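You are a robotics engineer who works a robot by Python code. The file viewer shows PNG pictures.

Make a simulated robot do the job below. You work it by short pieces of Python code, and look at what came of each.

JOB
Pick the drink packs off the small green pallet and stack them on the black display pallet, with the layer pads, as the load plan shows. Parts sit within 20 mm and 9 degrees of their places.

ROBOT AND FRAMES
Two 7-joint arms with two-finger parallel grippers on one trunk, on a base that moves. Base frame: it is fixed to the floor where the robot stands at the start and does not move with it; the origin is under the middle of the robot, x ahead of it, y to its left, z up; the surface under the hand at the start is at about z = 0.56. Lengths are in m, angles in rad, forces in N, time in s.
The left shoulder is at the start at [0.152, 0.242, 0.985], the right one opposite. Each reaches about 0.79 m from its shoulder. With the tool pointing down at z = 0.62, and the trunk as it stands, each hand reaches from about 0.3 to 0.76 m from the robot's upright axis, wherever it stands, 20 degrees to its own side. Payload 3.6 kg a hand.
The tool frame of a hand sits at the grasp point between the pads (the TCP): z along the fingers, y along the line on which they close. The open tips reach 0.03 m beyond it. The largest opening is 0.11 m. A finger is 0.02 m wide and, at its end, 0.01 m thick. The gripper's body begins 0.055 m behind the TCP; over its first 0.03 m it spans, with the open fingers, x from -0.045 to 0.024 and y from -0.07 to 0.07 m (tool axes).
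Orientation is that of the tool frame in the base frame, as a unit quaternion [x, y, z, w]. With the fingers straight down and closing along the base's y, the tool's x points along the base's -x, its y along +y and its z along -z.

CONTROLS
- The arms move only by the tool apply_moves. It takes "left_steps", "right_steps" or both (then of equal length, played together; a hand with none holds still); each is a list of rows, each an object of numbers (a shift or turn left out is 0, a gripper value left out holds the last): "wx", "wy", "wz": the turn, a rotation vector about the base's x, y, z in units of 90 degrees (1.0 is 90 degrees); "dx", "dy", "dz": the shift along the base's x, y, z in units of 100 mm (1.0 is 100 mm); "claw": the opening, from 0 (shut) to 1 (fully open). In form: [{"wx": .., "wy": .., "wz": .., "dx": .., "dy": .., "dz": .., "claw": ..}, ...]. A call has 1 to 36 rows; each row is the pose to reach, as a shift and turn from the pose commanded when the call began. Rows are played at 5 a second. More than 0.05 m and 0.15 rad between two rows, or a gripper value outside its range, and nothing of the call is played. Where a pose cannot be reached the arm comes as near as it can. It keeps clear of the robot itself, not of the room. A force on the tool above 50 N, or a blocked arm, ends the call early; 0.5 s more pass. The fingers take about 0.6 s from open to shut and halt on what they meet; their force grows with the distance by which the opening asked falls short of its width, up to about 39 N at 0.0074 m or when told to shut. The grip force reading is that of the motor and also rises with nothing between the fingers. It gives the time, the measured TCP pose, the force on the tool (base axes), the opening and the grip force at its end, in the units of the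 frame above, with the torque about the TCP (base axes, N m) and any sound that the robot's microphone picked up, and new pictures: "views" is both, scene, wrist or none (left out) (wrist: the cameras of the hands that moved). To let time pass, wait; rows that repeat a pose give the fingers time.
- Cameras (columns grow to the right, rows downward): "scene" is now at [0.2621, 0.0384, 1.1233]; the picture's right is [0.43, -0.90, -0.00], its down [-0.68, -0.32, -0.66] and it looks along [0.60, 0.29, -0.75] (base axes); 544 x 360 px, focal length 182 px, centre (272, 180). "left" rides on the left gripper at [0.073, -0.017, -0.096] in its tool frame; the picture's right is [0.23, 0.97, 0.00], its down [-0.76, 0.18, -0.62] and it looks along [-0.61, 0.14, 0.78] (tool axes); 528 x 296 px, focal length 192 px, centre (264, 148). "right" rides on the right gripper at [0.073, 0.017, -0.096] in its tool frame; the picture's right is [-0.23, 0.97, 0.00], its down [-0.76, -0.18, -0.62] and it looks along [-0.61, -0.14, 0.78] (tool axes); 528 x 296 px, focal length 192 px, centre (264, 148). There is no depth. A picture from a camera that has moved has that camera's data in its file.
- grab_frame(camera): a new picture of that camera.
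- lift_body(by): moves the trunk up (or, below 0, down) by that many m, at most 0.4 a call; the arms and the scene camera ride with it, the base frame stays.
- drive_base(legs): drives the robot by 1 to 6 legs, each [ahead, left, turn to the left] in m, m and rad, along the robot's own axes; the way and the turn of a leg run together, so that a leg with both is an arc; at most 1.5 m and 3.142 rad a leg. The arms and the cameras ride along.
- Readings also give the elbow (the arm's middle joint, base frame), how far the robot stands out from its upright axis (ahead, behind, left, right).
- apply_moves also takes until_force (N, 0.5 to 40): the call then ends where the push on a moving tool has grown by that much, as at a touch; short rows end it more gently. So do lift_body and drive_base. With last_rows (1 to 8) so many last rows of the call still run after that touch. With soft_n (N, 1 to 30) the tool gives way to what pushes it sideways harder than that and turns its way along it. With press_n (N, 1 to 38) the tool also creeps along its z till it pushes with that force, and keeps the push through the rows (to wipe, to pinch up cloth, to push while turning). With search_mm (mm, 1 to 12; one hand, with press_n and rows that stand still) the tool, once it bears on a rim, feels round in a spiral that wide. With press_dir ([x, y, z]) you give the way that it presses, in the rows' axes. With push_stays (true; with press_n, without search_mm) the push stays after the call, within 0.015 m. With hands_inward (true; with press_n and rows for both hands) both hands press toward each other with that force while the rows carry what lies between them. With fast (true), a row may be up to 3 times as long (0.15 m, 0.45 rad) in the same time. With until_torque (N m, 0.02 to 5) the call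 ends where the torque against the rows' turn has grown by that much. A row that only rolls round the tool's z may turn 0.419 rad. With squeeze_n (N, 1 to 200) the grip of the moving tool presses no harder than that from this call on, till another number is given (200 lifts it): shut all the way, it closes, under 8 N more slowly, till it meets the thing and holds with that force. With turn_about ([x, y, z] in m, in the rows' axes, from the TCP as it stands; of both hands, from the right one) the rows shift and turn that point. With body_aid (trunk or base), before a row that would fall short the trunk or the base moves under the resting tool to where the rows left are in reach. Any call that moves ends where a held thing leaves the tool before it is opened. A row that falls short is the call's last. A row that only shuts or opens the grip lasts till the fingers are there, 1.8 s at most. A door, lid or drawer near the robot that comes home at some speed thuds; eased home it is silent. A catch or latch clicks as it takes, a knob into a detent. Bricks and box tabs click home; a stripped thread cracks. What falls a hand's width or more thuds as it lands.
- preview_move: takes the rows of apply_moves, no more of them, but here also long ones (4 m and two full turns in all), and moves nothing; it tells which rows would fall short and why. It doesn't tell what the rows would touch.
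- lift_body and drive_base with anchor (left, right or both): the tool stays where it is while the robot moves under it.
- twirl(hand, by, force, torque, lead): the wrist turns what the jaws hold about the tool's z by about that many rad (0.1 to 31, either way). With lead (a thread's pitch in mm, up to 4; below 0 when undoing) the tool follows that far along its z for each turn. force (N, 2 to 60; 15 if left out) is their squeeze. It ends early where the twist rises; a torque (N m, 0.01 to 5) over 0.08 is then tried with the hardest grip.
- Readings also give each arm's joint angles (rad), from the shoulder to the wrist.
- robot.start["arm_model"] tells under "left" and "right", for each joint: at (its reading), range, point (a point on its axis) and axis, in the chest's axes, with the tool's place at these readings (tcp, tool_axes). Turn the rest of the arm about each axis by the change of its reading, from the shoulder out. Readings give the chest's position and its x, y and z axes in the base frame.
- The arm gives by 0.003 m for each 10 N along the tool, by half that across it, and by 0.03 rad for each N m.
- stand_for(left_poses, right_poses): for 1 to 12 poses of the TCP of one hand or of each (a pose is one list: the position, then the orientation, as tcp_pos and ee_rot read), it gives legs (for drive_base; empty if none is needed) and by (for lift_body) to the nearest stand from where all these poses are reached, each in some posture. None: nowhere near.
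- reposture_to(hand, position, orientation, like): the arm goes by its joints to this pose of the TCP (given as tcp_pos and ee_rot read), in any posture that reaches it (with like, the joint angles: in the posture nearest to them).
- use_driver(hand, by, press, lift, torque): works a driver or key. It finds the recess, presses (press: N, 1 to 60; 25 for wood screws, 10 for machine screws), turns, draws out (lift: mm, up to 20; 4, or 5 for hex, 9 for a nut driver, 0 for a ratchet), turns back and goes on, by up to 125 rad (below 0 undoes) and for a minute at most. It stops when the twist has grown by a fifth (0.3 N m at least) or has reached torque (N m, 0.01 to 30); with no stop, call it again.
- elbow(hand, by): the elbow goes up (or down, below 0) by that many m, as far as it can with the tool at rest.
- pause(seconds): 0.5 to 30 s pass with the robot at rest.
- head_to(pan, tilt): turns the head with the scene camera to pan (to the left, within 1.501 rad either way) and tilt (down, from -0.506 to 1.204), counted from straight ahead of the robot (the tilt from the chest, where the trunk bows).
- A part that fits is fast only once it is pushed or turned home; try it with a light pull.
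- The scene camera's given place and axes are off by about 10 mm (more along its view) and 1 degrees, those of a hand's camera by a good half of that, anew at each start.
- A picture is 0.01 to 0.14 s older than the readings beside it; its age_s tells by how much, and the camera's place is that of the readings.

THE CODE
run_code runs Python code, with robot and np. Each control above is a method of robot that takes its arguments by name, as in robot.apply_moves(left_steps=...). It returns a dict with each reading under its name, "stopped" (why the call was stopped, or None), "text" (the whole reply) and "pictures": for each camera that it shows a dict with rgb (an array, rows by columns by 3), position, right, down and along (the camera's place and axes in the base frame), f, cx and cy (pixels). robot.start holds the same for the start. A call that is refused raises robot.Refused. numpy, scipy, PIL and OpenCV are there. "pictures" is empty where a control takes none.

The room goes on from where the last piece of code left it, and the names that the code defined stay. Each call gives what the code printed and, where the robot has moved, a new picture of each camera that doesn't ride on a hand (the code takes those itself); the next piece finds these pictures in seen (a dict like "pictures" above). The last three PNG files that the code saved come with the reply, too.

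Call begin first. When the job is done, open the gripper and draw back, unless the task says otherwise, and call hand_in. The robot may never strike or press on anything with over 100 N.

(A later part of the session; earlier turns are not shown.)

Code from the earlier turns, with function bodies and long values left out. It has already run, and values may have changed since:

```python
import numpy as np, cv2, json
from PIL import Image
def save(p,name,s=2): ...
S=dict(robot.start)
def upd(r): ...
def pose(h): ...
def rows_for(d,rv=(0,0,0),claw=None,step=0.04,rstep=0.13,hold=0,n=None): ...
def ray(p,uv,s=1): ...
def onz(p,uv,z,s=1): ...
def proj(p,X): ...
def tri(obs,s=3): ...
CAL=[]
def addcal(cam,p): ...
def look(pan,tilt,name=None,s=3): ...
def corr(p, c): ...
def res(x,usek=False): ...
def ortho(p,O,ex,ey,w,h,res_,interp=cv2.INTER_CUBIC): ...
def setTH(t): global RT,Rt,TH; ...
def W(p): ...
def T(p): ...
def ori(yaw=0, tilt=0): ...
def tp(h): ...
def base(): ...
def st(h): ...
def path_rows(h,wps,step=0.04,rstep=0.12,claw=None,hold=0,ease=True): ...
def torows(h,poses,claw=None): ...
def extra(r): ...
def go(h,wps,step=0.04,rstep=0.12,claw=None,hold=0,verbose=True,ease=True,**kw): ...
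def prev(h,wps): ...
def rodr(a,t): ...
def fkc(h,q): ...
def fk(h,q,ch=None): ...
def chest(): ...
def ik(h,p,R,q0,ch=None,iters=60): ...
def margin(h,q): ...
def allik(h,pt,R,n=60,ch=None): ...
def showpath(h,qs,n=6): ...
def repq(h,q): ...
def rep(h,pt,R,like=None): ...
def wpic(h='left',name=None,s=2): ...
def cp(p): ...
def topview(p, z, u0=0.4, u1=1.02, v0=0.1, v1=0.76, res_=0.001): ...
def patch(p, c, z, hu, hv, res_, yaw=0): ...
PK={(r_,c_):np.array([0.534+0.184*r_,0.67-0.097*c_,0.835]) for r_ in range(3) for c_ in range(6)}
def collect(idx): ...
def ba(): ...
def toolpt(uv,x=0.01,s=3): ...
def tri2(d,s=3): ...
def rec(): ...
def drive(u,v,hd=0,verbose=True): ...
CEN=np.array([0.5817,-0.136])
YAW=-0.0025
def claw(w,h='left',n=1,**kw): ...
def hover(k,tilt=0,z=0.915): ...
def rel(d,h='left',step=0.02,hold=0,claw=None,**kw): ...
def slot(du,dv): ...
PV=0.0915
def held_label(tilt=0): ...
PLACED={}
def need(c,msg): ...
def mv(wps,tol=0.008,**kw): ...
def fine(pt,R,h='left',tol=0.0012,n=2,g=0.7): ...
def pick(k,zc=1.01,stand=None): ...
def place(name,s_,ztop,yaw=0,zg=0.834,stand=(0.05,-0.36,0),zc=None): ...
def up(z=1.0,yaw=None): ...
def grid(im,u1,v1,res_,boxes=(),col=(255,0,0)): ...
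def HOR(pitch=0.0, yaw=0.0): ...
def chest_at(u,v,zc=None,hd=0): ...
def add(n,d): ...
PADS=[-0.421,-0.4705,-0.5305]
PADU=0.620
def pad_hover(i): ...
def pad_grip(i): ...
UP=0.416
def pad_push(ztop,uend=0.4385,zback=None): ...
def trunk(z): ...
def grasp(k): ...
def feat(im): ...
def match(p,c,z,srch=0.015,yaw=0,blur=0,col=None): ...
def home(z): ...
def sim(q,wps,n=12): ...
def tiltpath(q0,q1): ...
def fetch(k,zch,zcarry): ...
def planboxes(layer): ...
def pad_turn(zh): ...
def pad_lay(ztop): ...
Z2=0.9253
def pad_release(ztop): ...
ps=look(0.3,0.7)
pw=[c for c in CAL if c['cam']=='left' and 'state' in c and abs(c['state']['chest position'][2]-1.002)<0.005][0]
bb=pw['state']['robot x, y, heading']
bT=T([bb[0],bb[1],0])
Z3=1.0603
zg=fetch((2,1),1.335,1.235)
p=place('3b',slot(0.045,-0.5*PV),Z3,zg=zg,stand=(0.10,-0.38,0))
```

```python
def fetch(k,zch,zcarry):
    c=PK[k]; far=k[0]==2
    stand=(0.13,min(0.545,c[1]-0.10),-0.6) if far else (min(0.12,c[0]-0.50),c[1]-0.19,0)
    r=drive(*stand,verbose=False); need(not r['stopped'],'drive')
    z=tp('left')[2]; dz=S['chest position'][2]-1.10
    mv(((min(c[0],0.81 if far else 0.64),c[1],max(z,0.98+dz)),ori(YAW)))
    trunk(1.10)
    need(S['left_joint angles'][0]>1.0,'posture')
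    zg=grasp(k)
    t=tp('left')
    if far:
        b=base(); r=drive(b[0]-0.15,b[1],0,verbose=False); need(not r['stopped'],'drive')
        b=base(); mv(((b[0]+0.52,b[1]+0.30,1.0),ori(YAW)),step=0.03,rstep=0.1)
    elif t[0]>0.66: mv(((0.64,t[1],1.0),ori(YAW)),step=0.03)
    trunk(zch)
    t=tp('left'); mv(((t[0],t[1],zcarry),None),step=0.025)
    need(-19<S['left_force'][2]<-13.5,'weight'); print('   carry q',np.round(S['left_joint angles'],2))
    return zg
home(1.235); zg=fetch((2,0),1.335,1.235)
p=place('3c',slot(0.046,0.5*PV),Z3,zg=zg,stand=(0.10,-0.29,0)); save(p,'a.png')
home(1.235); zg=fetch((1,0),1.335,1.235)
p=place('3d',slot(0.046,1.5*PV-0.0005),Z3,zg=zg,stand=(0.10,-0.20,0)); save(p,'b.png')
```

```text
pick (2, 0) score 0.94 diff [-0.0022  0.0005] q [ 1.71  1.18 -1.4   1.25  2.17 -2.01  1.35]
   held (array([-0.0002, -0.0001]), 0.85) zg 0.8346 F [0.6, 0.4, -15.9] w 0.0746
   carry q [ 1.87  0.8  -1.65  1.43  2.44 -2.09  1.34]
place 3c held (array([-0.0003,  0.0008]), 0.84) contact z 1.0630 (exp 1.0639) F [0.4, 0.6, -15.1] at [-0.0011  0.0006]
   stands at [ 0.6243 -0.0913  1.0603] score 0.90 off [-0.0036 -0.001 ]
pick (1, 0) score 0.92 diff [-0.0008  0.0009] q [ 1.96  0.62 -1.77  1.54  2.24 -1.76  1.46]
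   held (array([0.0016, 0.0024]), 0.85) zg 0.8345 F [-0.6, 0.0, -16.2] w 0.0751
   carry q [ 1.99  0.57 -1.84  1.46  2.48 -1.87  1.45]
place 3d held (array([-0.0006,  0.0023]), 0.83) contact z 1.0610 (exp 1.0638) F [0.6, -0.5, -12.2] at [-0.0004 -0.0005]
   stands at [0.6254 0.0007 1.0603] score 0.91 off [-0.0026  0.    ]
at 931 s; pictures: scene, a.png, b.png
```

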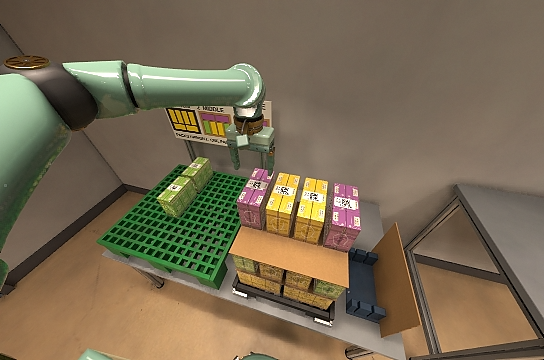

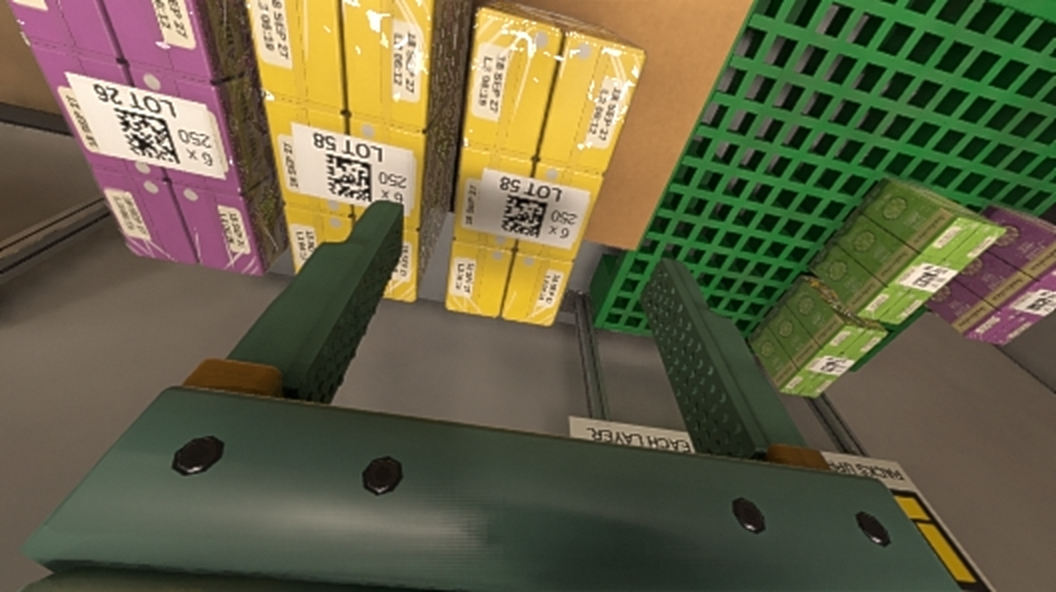

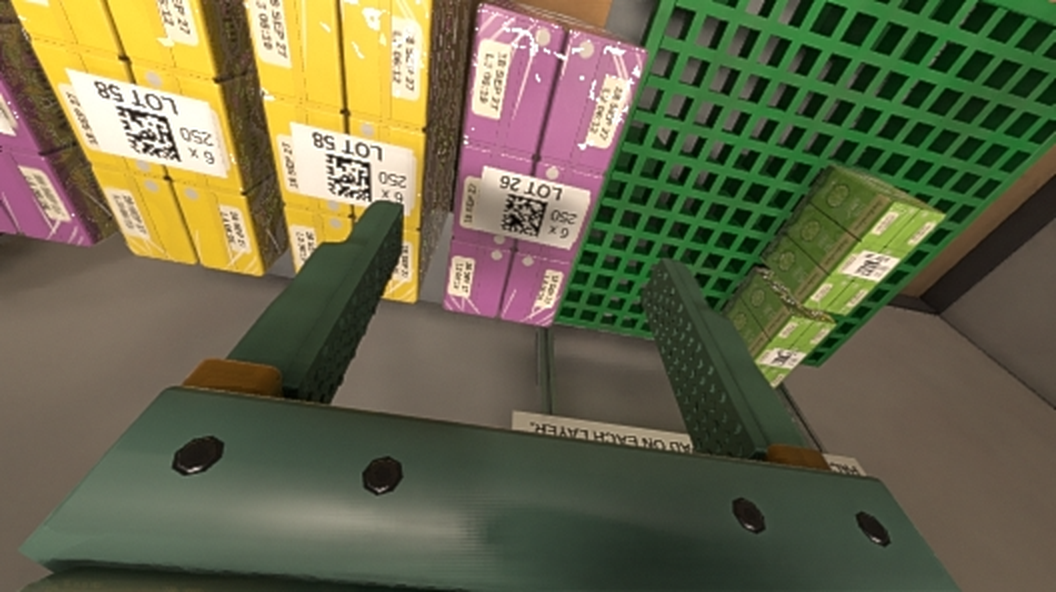

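```python
home(1.235); zg=fetch((1,2),1.335,1.235)
p=place('3e',slot(-0.093,-0.089),Z3,yaw=-np.pi/2,zg=zg,stand=(-0.02,-0.42,0))
home(1.235); zg=fetch((2,2),1.335,1.235)
p=place('3f',slot(-0.093,0.0895),Z3,yaw=-np.pi/2,zg=zg,stand=(-0.02,-0.24,0))
up(1.25); mv(((0.50,CEN[1],1.27),ori(0)),claw=1.0,hold=1); p=wpic('left'); ps=look(0.15,0.8,'b.png')
Image.fromarray(grid(topview(p,Z3,0.40,0.76,-0.36,0.08,0.0005),0.76,0.08,0.0005,planboxes(3))).save('a.png')
```

```text
pick (1, 2) score 0.77 diff [-0.002   0.0018] q [ 1.97  0.6  -1.79  1.48  2.26 -1.76  1.4 ]
   held (array([-0.001 , -0.0007]), 0.72) zg 0.8353 F [0.7, -0.2, -16.1] w 0.0746
   carry q [ 1.98  0.58 -1.83  1.43  2.47 -1.88  1.43]
place 3e held (array([-0.002 ,  0.0013]), 0.68) contact z 1.0623 (exp 1.0646) F [-0.2, 0.6, -12.2] at [0.0011 0.    ]
   stands at [ 0.4886 -0.223   1.0603] score 0.68 off [0.0001 0.0017]
pick (2, 2) score 0.80 diff [-0.0004  0.0003] q [ 1.79  1.06 -1.5   1.13  2.18 -1.97  1.3 ]
   held (array([0.0011, 0.0025]), 0.68) zg 0.8316 F [-1.0, 1.0, -15.3] w 0.0748
   carry q [ 1.89  0.81 -1.69  1.45  2.43 -2.05  1.33]
place 3f held (array([0.0003, 0.0006]), 0.69) contact z 1.0601 (exp 1.0609) F [-0.7, 0.9, -12.1] at [ 0.0009 -0.0013]
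   stands at [ 0.489  -0.0439  1.0603] score 0.68 off [0.0001 0.0023]
at 1036 s; pictures: scene, b.png, a.png
```

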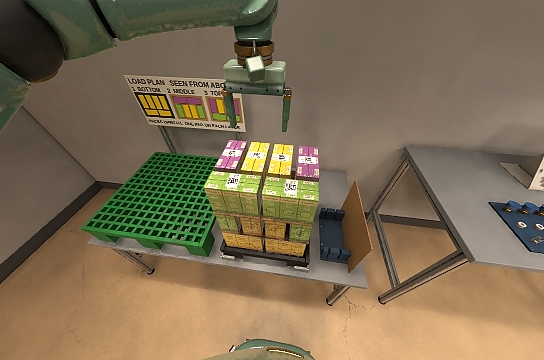

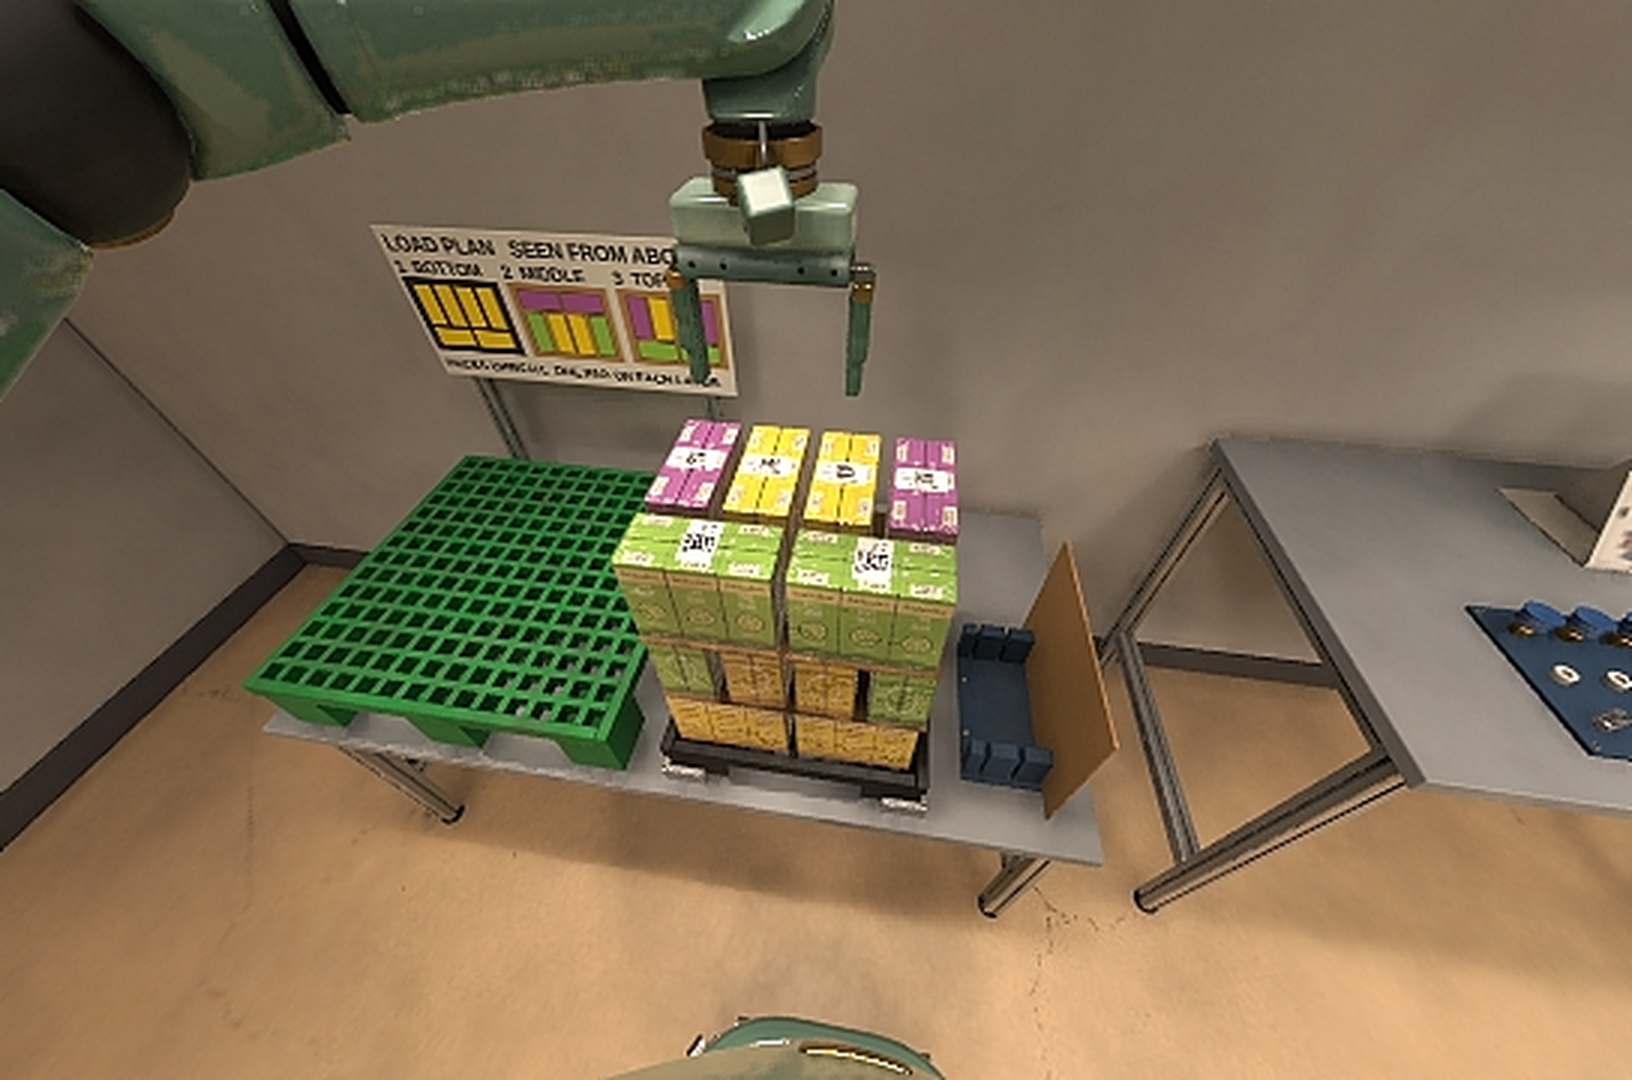

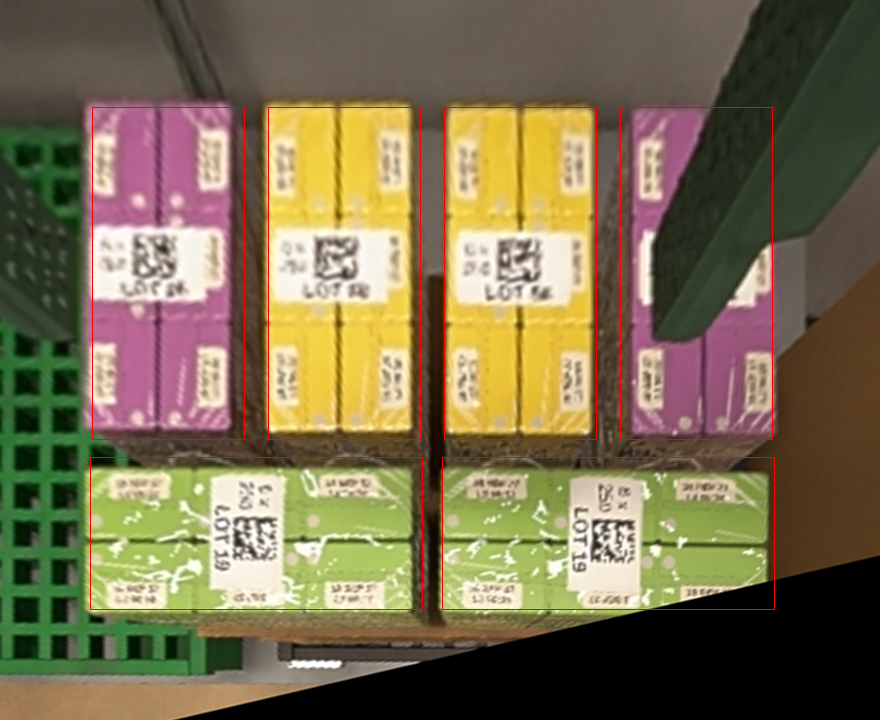

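```python
print('box',T(onz(cp(CAL[3]),(1390,555),0,3)),T(onz(cp(CAL[3]),(1615,615),0,3)))
home(1.25)
drive(0.08,-0.90,0)
mv(((0.58,PADS[2],1.22),ori(0))); trunk(1.20); print(st('left'))
mv(((PADU,PADS[2],1.0),ori(0))); print(st('left'))
q,ok=ik('left',W((PADU,PADS[2],0.838)),ori(0),S['left_joint angles']); print(q,ok,T(fk('left',q)[2][3]))
need(T(fk('left',q)[2][3])[1]<-0.40,'elbow near stack')
p=pad_hover(2); look(0.4,0.7,'b.png')
```

```text
box [-0.5193 -2.5044  0.    ] [-1.0852 -2.6236  0.    ]
drive [ 0.079  -0.9016 -0.005 ] None []
left T=[ 0.5799 -0.531   1.0894] z=[-0.004  0.001 -1.   ] y=[0.    1.    0.001] F=[-0.7 -0.3  0.2] M=[-0.04 -0.01  0.01] w=0.1098 g=0.0 el=[ 0.33 -0.4   1.24] q=[ 1.94  1.06 -1.63  1.63  2.42 -2.11  1.3 ]
left T=[ 0.6205 -0.5297  0.9982] z=[ 0.     0.002 -1.   ] y=[0.    1.    0.002] F=[ 0.1 -0.3  0.2] M=[ 0.01  0.01 -0.01] w=0.1098 g=0.1 el=[ 0.35 -0.42  1.2 ] q=[ 1.7   0.96 -1.59  1.45  2.16 -1.87  1.09]
[ 1.363   0.8724 -1.5804  1.2919  1.8582 -1.4828  0.8767] True [ 0.3624 -0.4389  1.1229]
left T=[ 0.6192 -0.5311  0.8765] z=[ 0.     0.002 -1.   ] y=[0.002 1.    0.002] F=[ 0.4  0.7 -1. ] M=[ 0.03 -0.04  0.01] w=0.0325 g=0.1 el=[ 0.36 -0.43  1.14] q=[ 1.44  0.91 -1.58  1.37  1.92 -1.58  0.94]
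at 1050 s; pictures: scene, a.png, b.png
```

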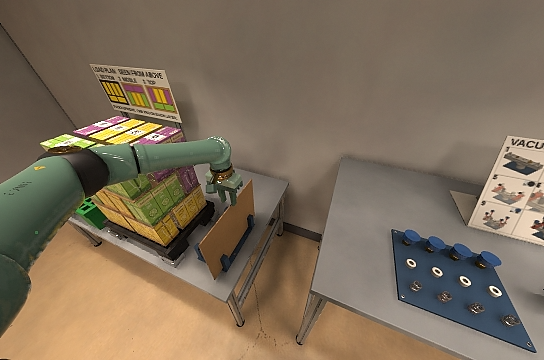

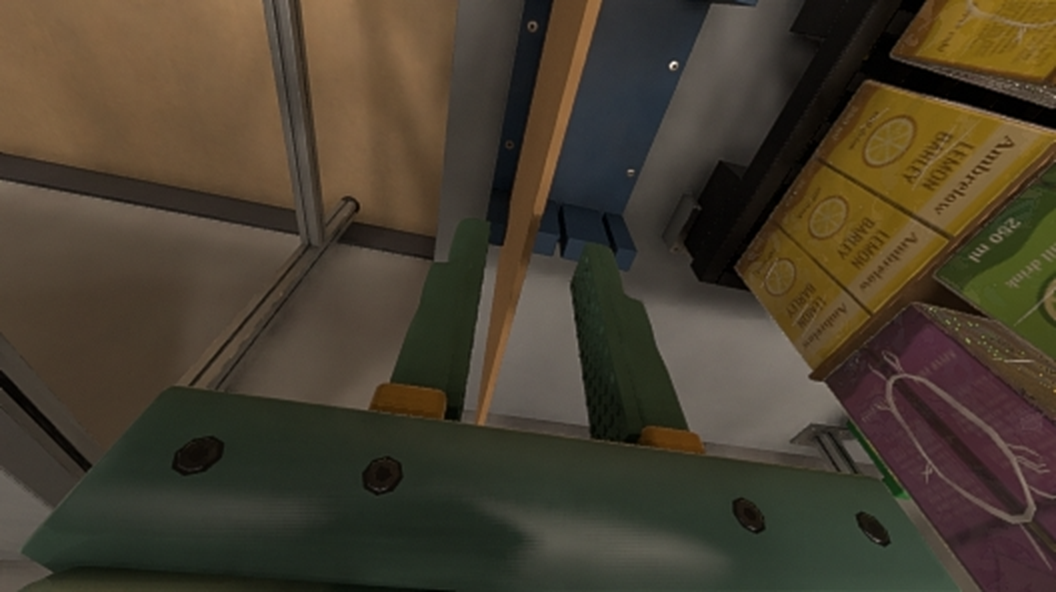

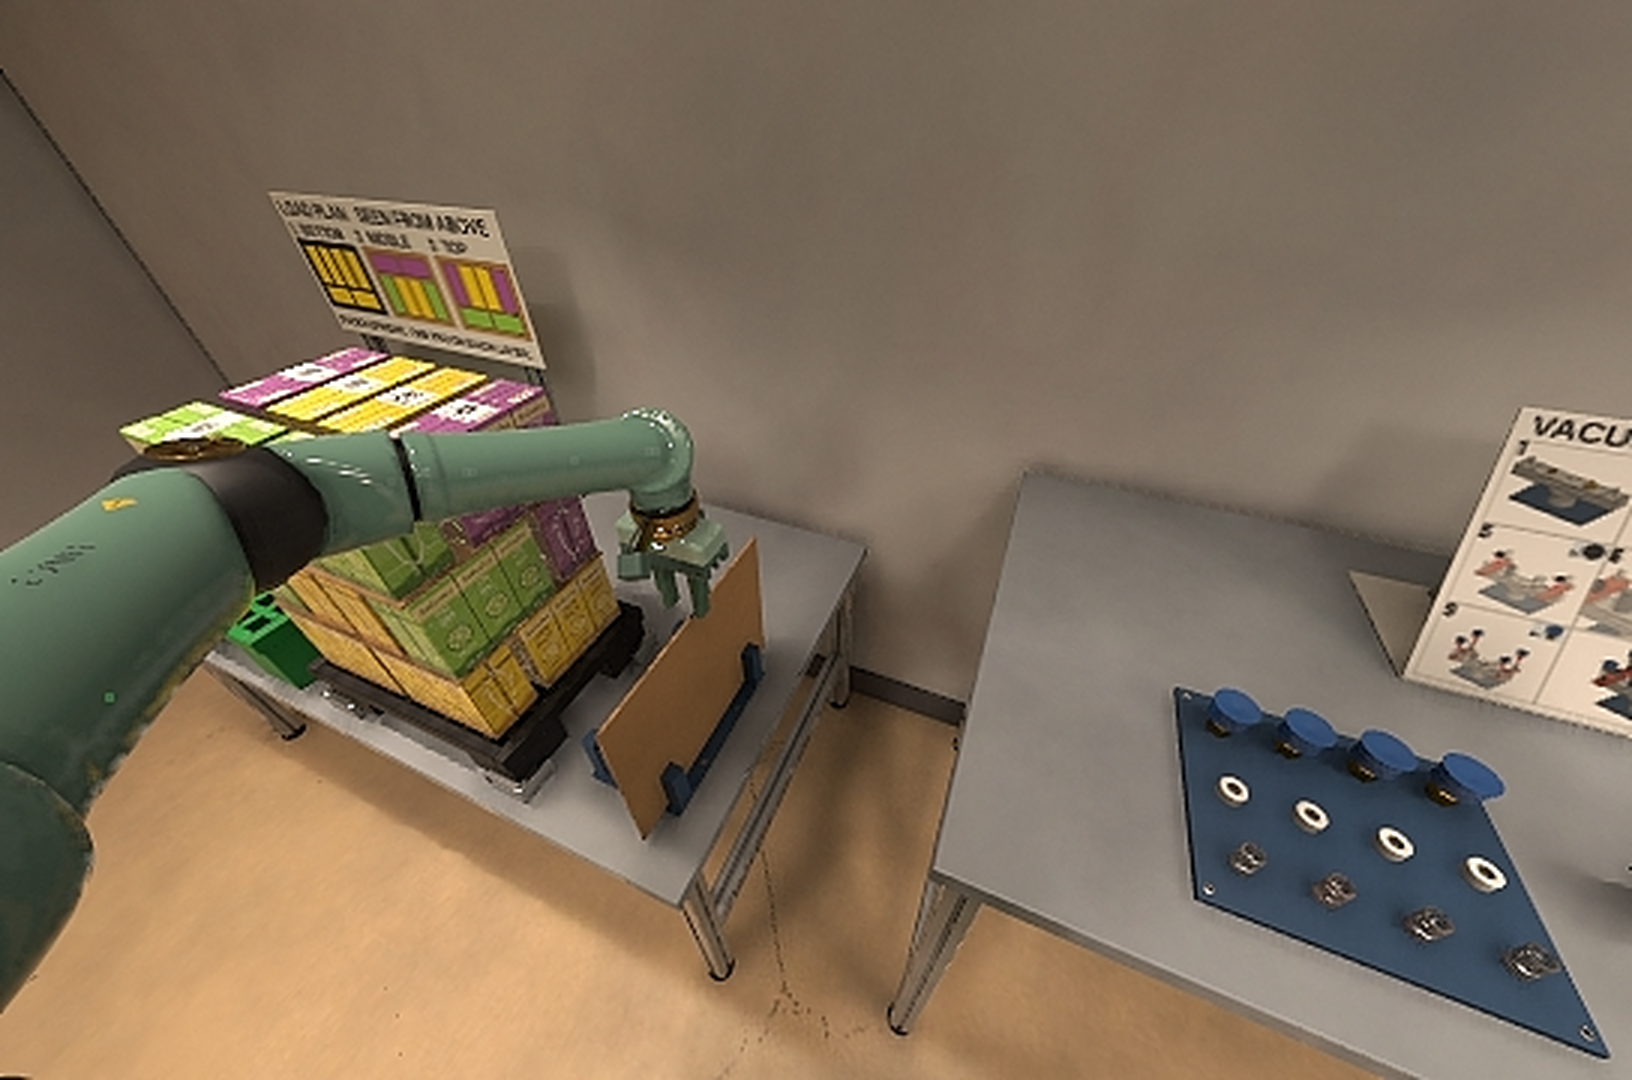

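```python
PG=pad_grip(2)
t=tp('left'); mv(((t[0],t[1],1.18),None),step=0.025); print(st('left'))
b=base(); r=drive(-0.36,b[1],0); need(not r['stopped'],'drive')
trunk(1.335); print(st('left'))
b=base(); v=b[1]+0.20; zh=1.34
mv(((b[0]+0.52,v,zh),ori(-np.pi/2)),rstep=0.10); print(st('left'))
mv([((b[0]+0.58,v,zh-0.04),HOR(-np.pi/4)),((b[0]+0.64,v,zh-0.10),HOR())],rstep=0.08,hold=1); print(st('left'))
look(0.3,0.6,'a.png'); wpic('left','b.png')
```

```text
left T=[ 0.6206 -0.5259  0.8365] z=[ 0.     0.002 -1.   ] y=[0.002 1.    0.002] F=[0.4 0.7 1. ] M=[-0.03 -0.01  0.03] w=0.003 g=39.2 el=[ 0.36 -0.44  1.12] q=[ 1.36  0.87 -1.58  1.28  1.86 -1.48  0.86]
left T=[ 0.6213 -0.5259  0.9312] z=[ 0.     0.002 -1.   ] y=[0.002 1.    0.002] F=[-0.1  0.6 -1.3] M=[-0.01  0.    0.03] w=0.003 g=38.4 el=[ 0.35 -0.42  1.16] q=[ 1.53  0.95 -1.55  1.42  2.02 -1.73  1.  ]
left T=[ 0.6203 -0.5269  1.1788] z=[ 0.     0.002 -1.   ] y=[0.002 1.    0.002] F=[ 0.1  0.5 -0.5] M=[0.02 0.02 0.03] w=0.003 g=39.1 el=[ 0.36 -0.44  1.28] q=[ 2.11  0.87 -1.66  1.28  2.64 -2.37  1.31]
drive [-0.3547 -0.8983 -0.007 ] None []
left T=[ 0.1867 -0.5285  1.3137] z=[-0.004  0.001 -1.   ] y=[0.006 1.    0.001] F=[-0.3 -0.1 -1.4] M=[ 0.02 -0.02 -0.01] w=0.003 g=39.4 el=[-0.08 -0.47  1.43] q=[ 2.04  0.76 -1.75  1.07  2.62 -2.29  1.15]
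left T=[ 0.1668 -0.6983  1.3398] z=[ 0.001 -0.004 -1.   ] y=[ 1.    -0.002  0.001] F=[-0.5 -0.4 -0.7] M=[-0.01 -0.01  0.  ] w=0.003 g=39.3 el=[-0.04 -0.53  1.43] q=[ 1.93  0.52 -1.44  1.25  2.72 -2.48  0.18]
left T=[ 0.2846 -0.7005  1.2387] z=[ 1.    -0.003 -0.003] y=[0.003 0.002 1.   ] F=[ 0.6  0.2 -1.4] M=[-0.03  0.07 -0.01] w=0.003 g=38.7 el=[-0.09 -0.48  1.21] q=[ 1.07  0.71 -1.14  1.78  0.01 -1.14  0.15]
at 1075 s; pictures: scene, a.png, b.png
```

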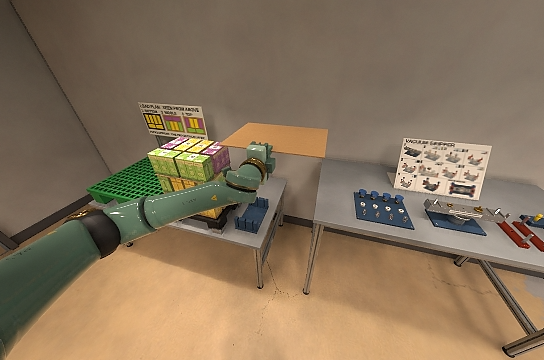

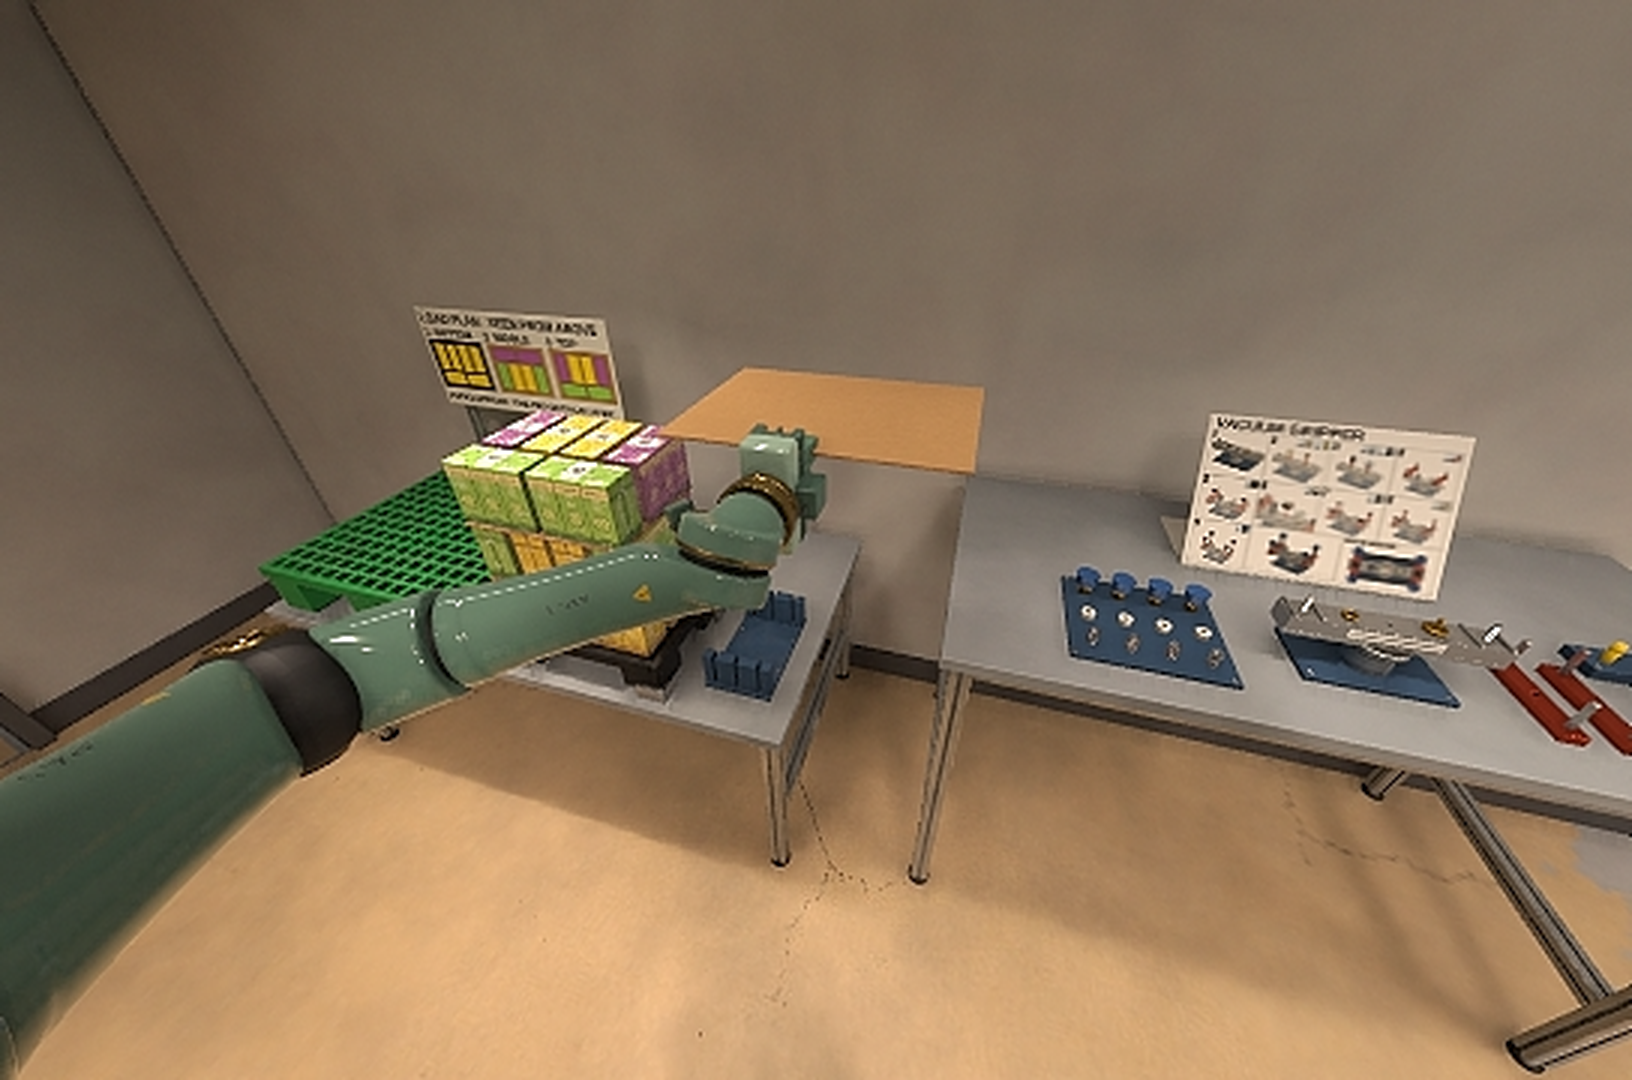

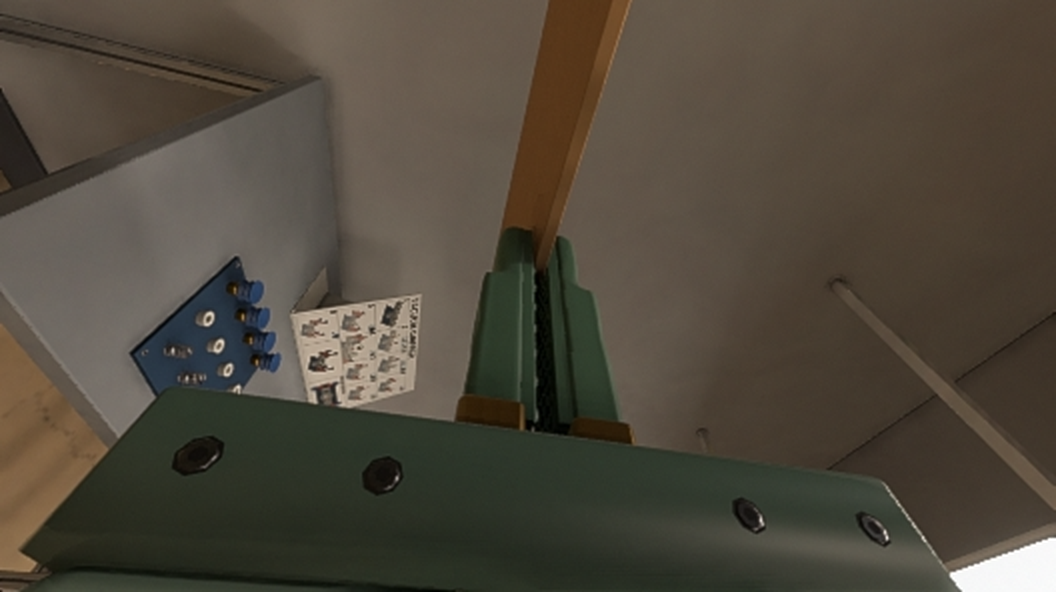

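```python
Z3=1.0597
r=drive(-0.25,-0.33,0); need(not r['stopped'],'drive')
v=CEN[1]+0.001
mv([((0.40,v,Z3+0.12),HOR()),((UP,v,Z3+0.034),HOR())],step=0.025,hold=1); fine([UP,v,Z3+0.034],HOR()); print(st('left'))
r=rel((0,0,Z3+0.0015-tp('left')[2]),step=0.003,until_force=3); print(st('left'))
wpic('left','b.png'); ps=look(0.25,0.65,'a.png')
```

```text
drive [-0.2499 -0.3338 -0.015 ] None []
left T=[ 0.4159 -0.1352  1.0943] z=[ 1.    -0.001 -0.003] y=[0.003 0.002 1.   ] F=[ 0.  -0.2 -0.7] M=[-0.03  0.07  0.01] w=0.003 g=39.0 el=[0.01 0.05 1.16] q=[ 0.88  0.56 -1.2   1.4  -0.51 -0.92  0.47]
left T=[ 0.4151 -0.1353  1.0612] z=[ 1.    -0.001 -0.003] y=[0.003 0.002 1.   ] F=[-1.2 -0.7  0.7] M=[ 0.01  0.05 -0.02] w=0.003 g=38.8 el=[0.01 0.04 1.14] q=[ 0.84  0.52 -1.2   1.3  -0.63 -0.89  0.57]
at 1085 s; pictures: scene, b.png, a.png
```

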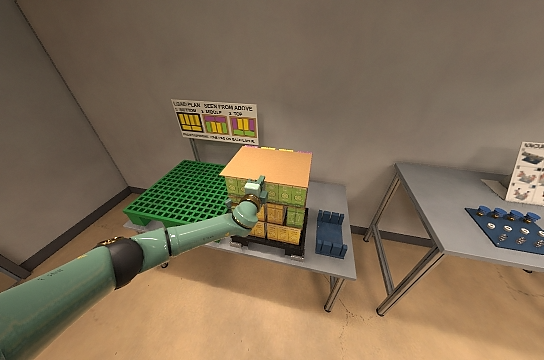

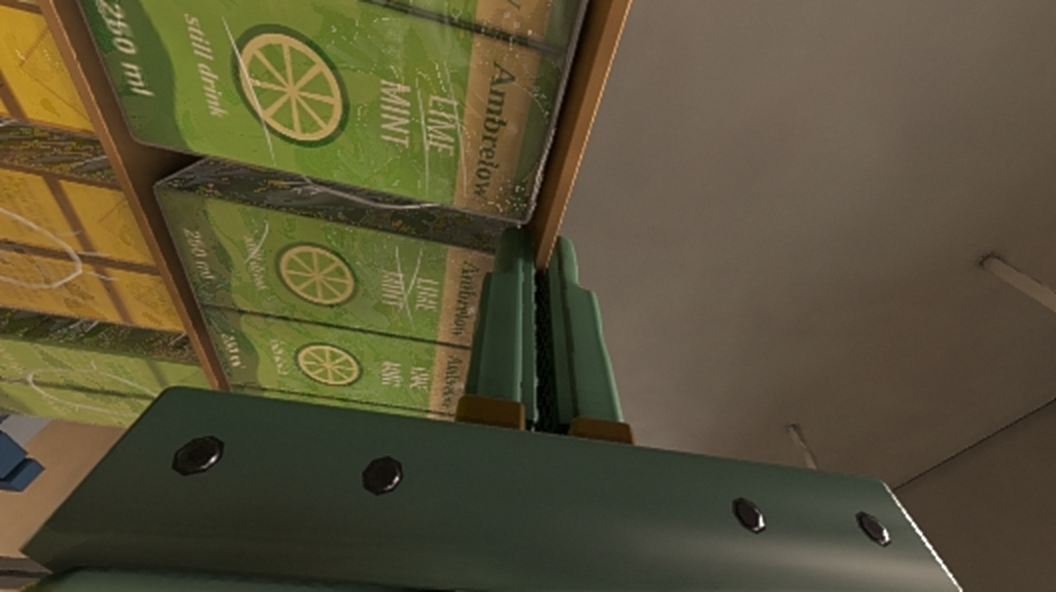

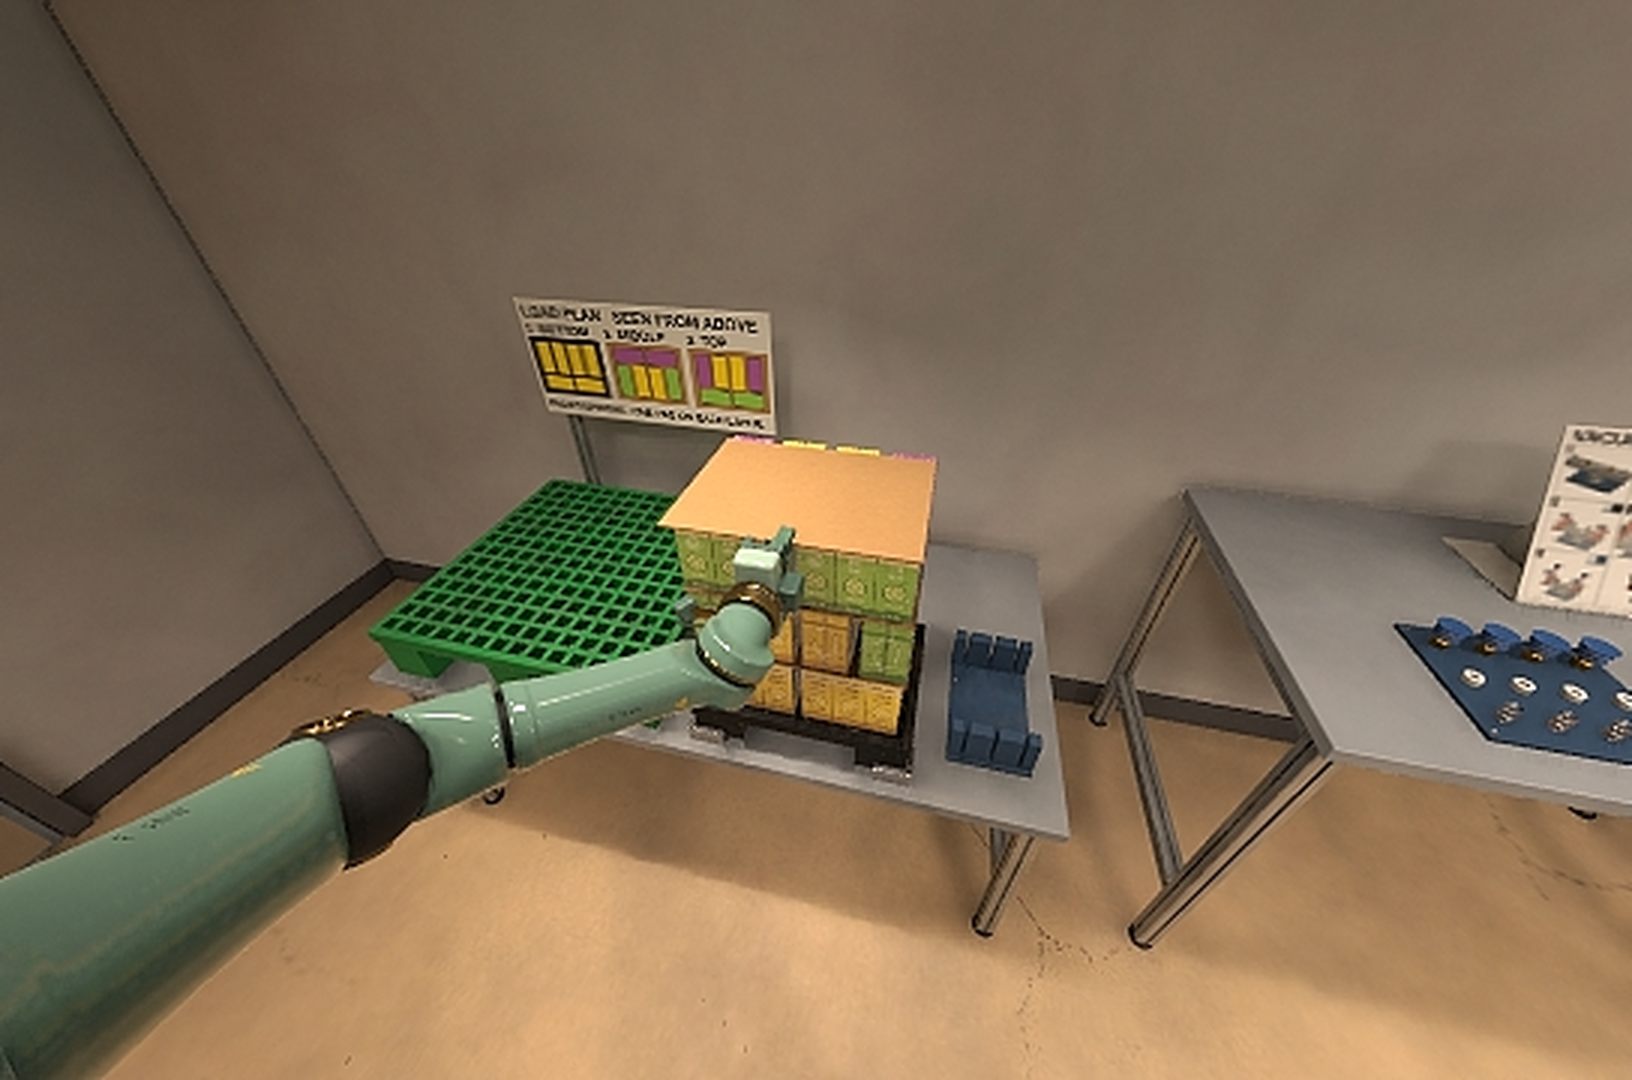

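```python
claw(0.022,n=2); rel((-0.05,0,0),step=0.01); print(st('left'))
wp=[((0.34,CEN[1],Z3+0.07),HOR()),((0.29,CEN[1],Z3+0.09),HOR(-np.pi/4)),((0.25,CEN[1],Z3+0.11),ori(-np.pi/2)),((0.25,CEN[1],Z3+0.13),ori(0))]
mv(wp,claw=1.0); print(st('left'))
r=drive(-0.06,-0.33); need(not r['stopped'],'drive')
pad_push(Z3)
```

```text
left T=[ 0.3658 -0.1341  1.0608] z=[ 1.    -0.003 -0.003] y=[0.003 0.002 1.   ] F=[0.4 0.7 0.1] M=[0.04 0.02 0.01] w=0.0223 g=0.0 el=[-0.02  0.06  1.14] q=[ 0.75  0.61 -1.19  1.53 -0.57 -1.02  0.53]
left T=[ 0.2516 -0.1373  1.1899] z=[-0.003  0.005 -1.   ] y=[0.002 1.    0.005] F=[-0.9  0.5  0.3] M=[-0.03 -0.01 -0.01] w=0.1097 g=0.0 el=[0.05 0.08 1.36] q=[ 1.7   0.67 -1.54  1.59  2.31 -2.02  1.61]
drive [-0.0565 -0.3263 -0.01  ] None []
left T=[ 0.4031 -0.1353  1.0843] z=[-0.003  0.005 -1.   ] y=[0.004 1.    0.005] F=[0.1 0.3 0.1] M=[-0.02 -0.02  0.01] w=0.1097 g=0.0 el=[0.23 0.1  1.3 ] q=[ 1.48  0.73 -1.57  1.76  2.02 -1.81  1.61]
left T=[ 0.4379 -0.1361  1.0848] z=[-0.003  0.005 -1.   ] y=[0.004 1.    0.005] F=[0.3 0.1 0.2] M=[-0.01  0.03  0.02] w=0.1097 g=0.0 el=[0.25 0.08 1.3 ] q=[ 1.48  0.66 -1.55  1.58  2.03 -1.82  1.51]
at 1106 s; pictures: scene, a.png
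```

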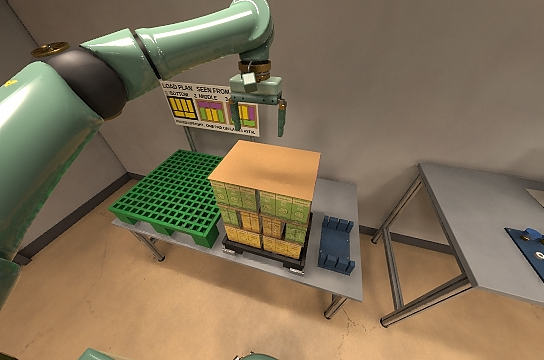

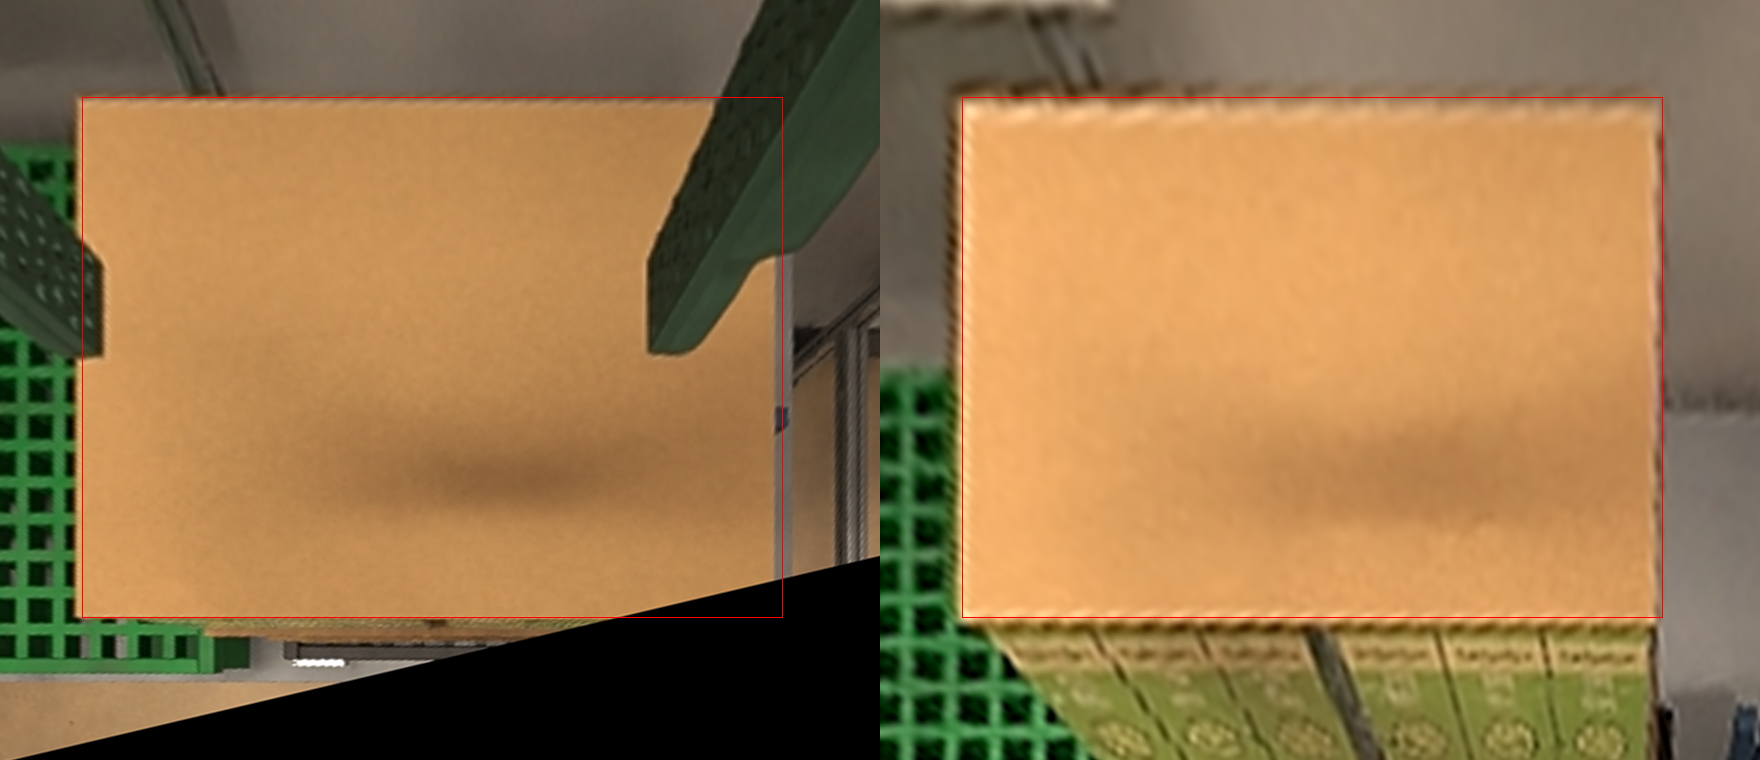

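```python
drive(-0.25,-0.05,0)
b=base(); mv(((b[0]+0.48,b[1]+0.38,1.27),ori(0)),claw=1.0)
drive(-0.15,0.35,0)
ps=look(-0.55,0.65)
def crop(p,name):
    uv=proj(cp(p),W((CEN[0],CEN[1],0.86)))[0]; x,y=int(uv[0]),int(uv[1])
    Image.fromarray(p['rgb']).crop((x-110,y-85,x+110,y+85)).resize((1100,850),Image.LANCZOS).save(name)
crop(ps,'a.png')
drive(-0.25,-0.2,0); upd(robot.pause(seconds=3))
ps=look(0.1,0.6); crop(ps,'b.png')
fr=ortho(cp(ps),W((0.451,0.10,1.10)),W((0,-1,0)),np.array([0,0,-1.]),0.47,0.50,0.0006)
Image.fromarray(fr).save('c.png')
print(st('left'),st('right'),sep='\n')
for k,m in PLACED.items():
    L=int(k[0]); d=min(np.hypot(m[0]-bx[0],m[1]-bx[1]) for bx in planboxes(L)); print(k,round(d*1000,1),end=' mm; ')
```

```text
drive [-0.2536 -0.0483 -0.016 ] None []
drive [-0.1418  0.347  -0.022 ] None []
drive [-0.252  -0.1971  0.001 ] None []
left T=[0.2185 0.1926 1.2693] z=[ 0.  0. -1.] y=[-0.016  1.     0.   ] F=[-1.3  0.3  0.1] M=[ 0.01  0.03 -0.01] w=0.1097 g=0.1 el=[-0.04  0.3   1.39] q=[ 1.9   1.05 -1.58  1.53  2.54 -2.29  1.35]
right T=[-0.0905 -0.7747  1.2653] z=[ 0.018  0.008 -1.   ] y=[ 0.914 -0.406  0.014] F=[ 0.2 -0.2  0.4] M=[-0.01  0.01  0.01] w=0.1101 g=0.1 el=[-0.34 -0.64  1.54] q=[ 0.67  2.51 -0.99  1.99 -1.32  1.43 -1.98]
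1a 6.5 mm; 1b 3.0 mm; 1c 4.2 mm; 1d 5.1 mm; 1e 3.2 mm; 1f 5.7 mm; 2a 3.1 mm; 2b 5.0 mm; 2c 8.1 mm; 2d 5.8 mm; 2e 5.8 mm; 2f 4.7 mm; 3a 5.3 mm; 3b 1.5 mm; 3c 0.9 mm; 3d 5.0 mm; 3e 5.2 mm; 3f 6.2 mm;
at 1125 s; pictures: scene, a.png, b.png, c.png
```

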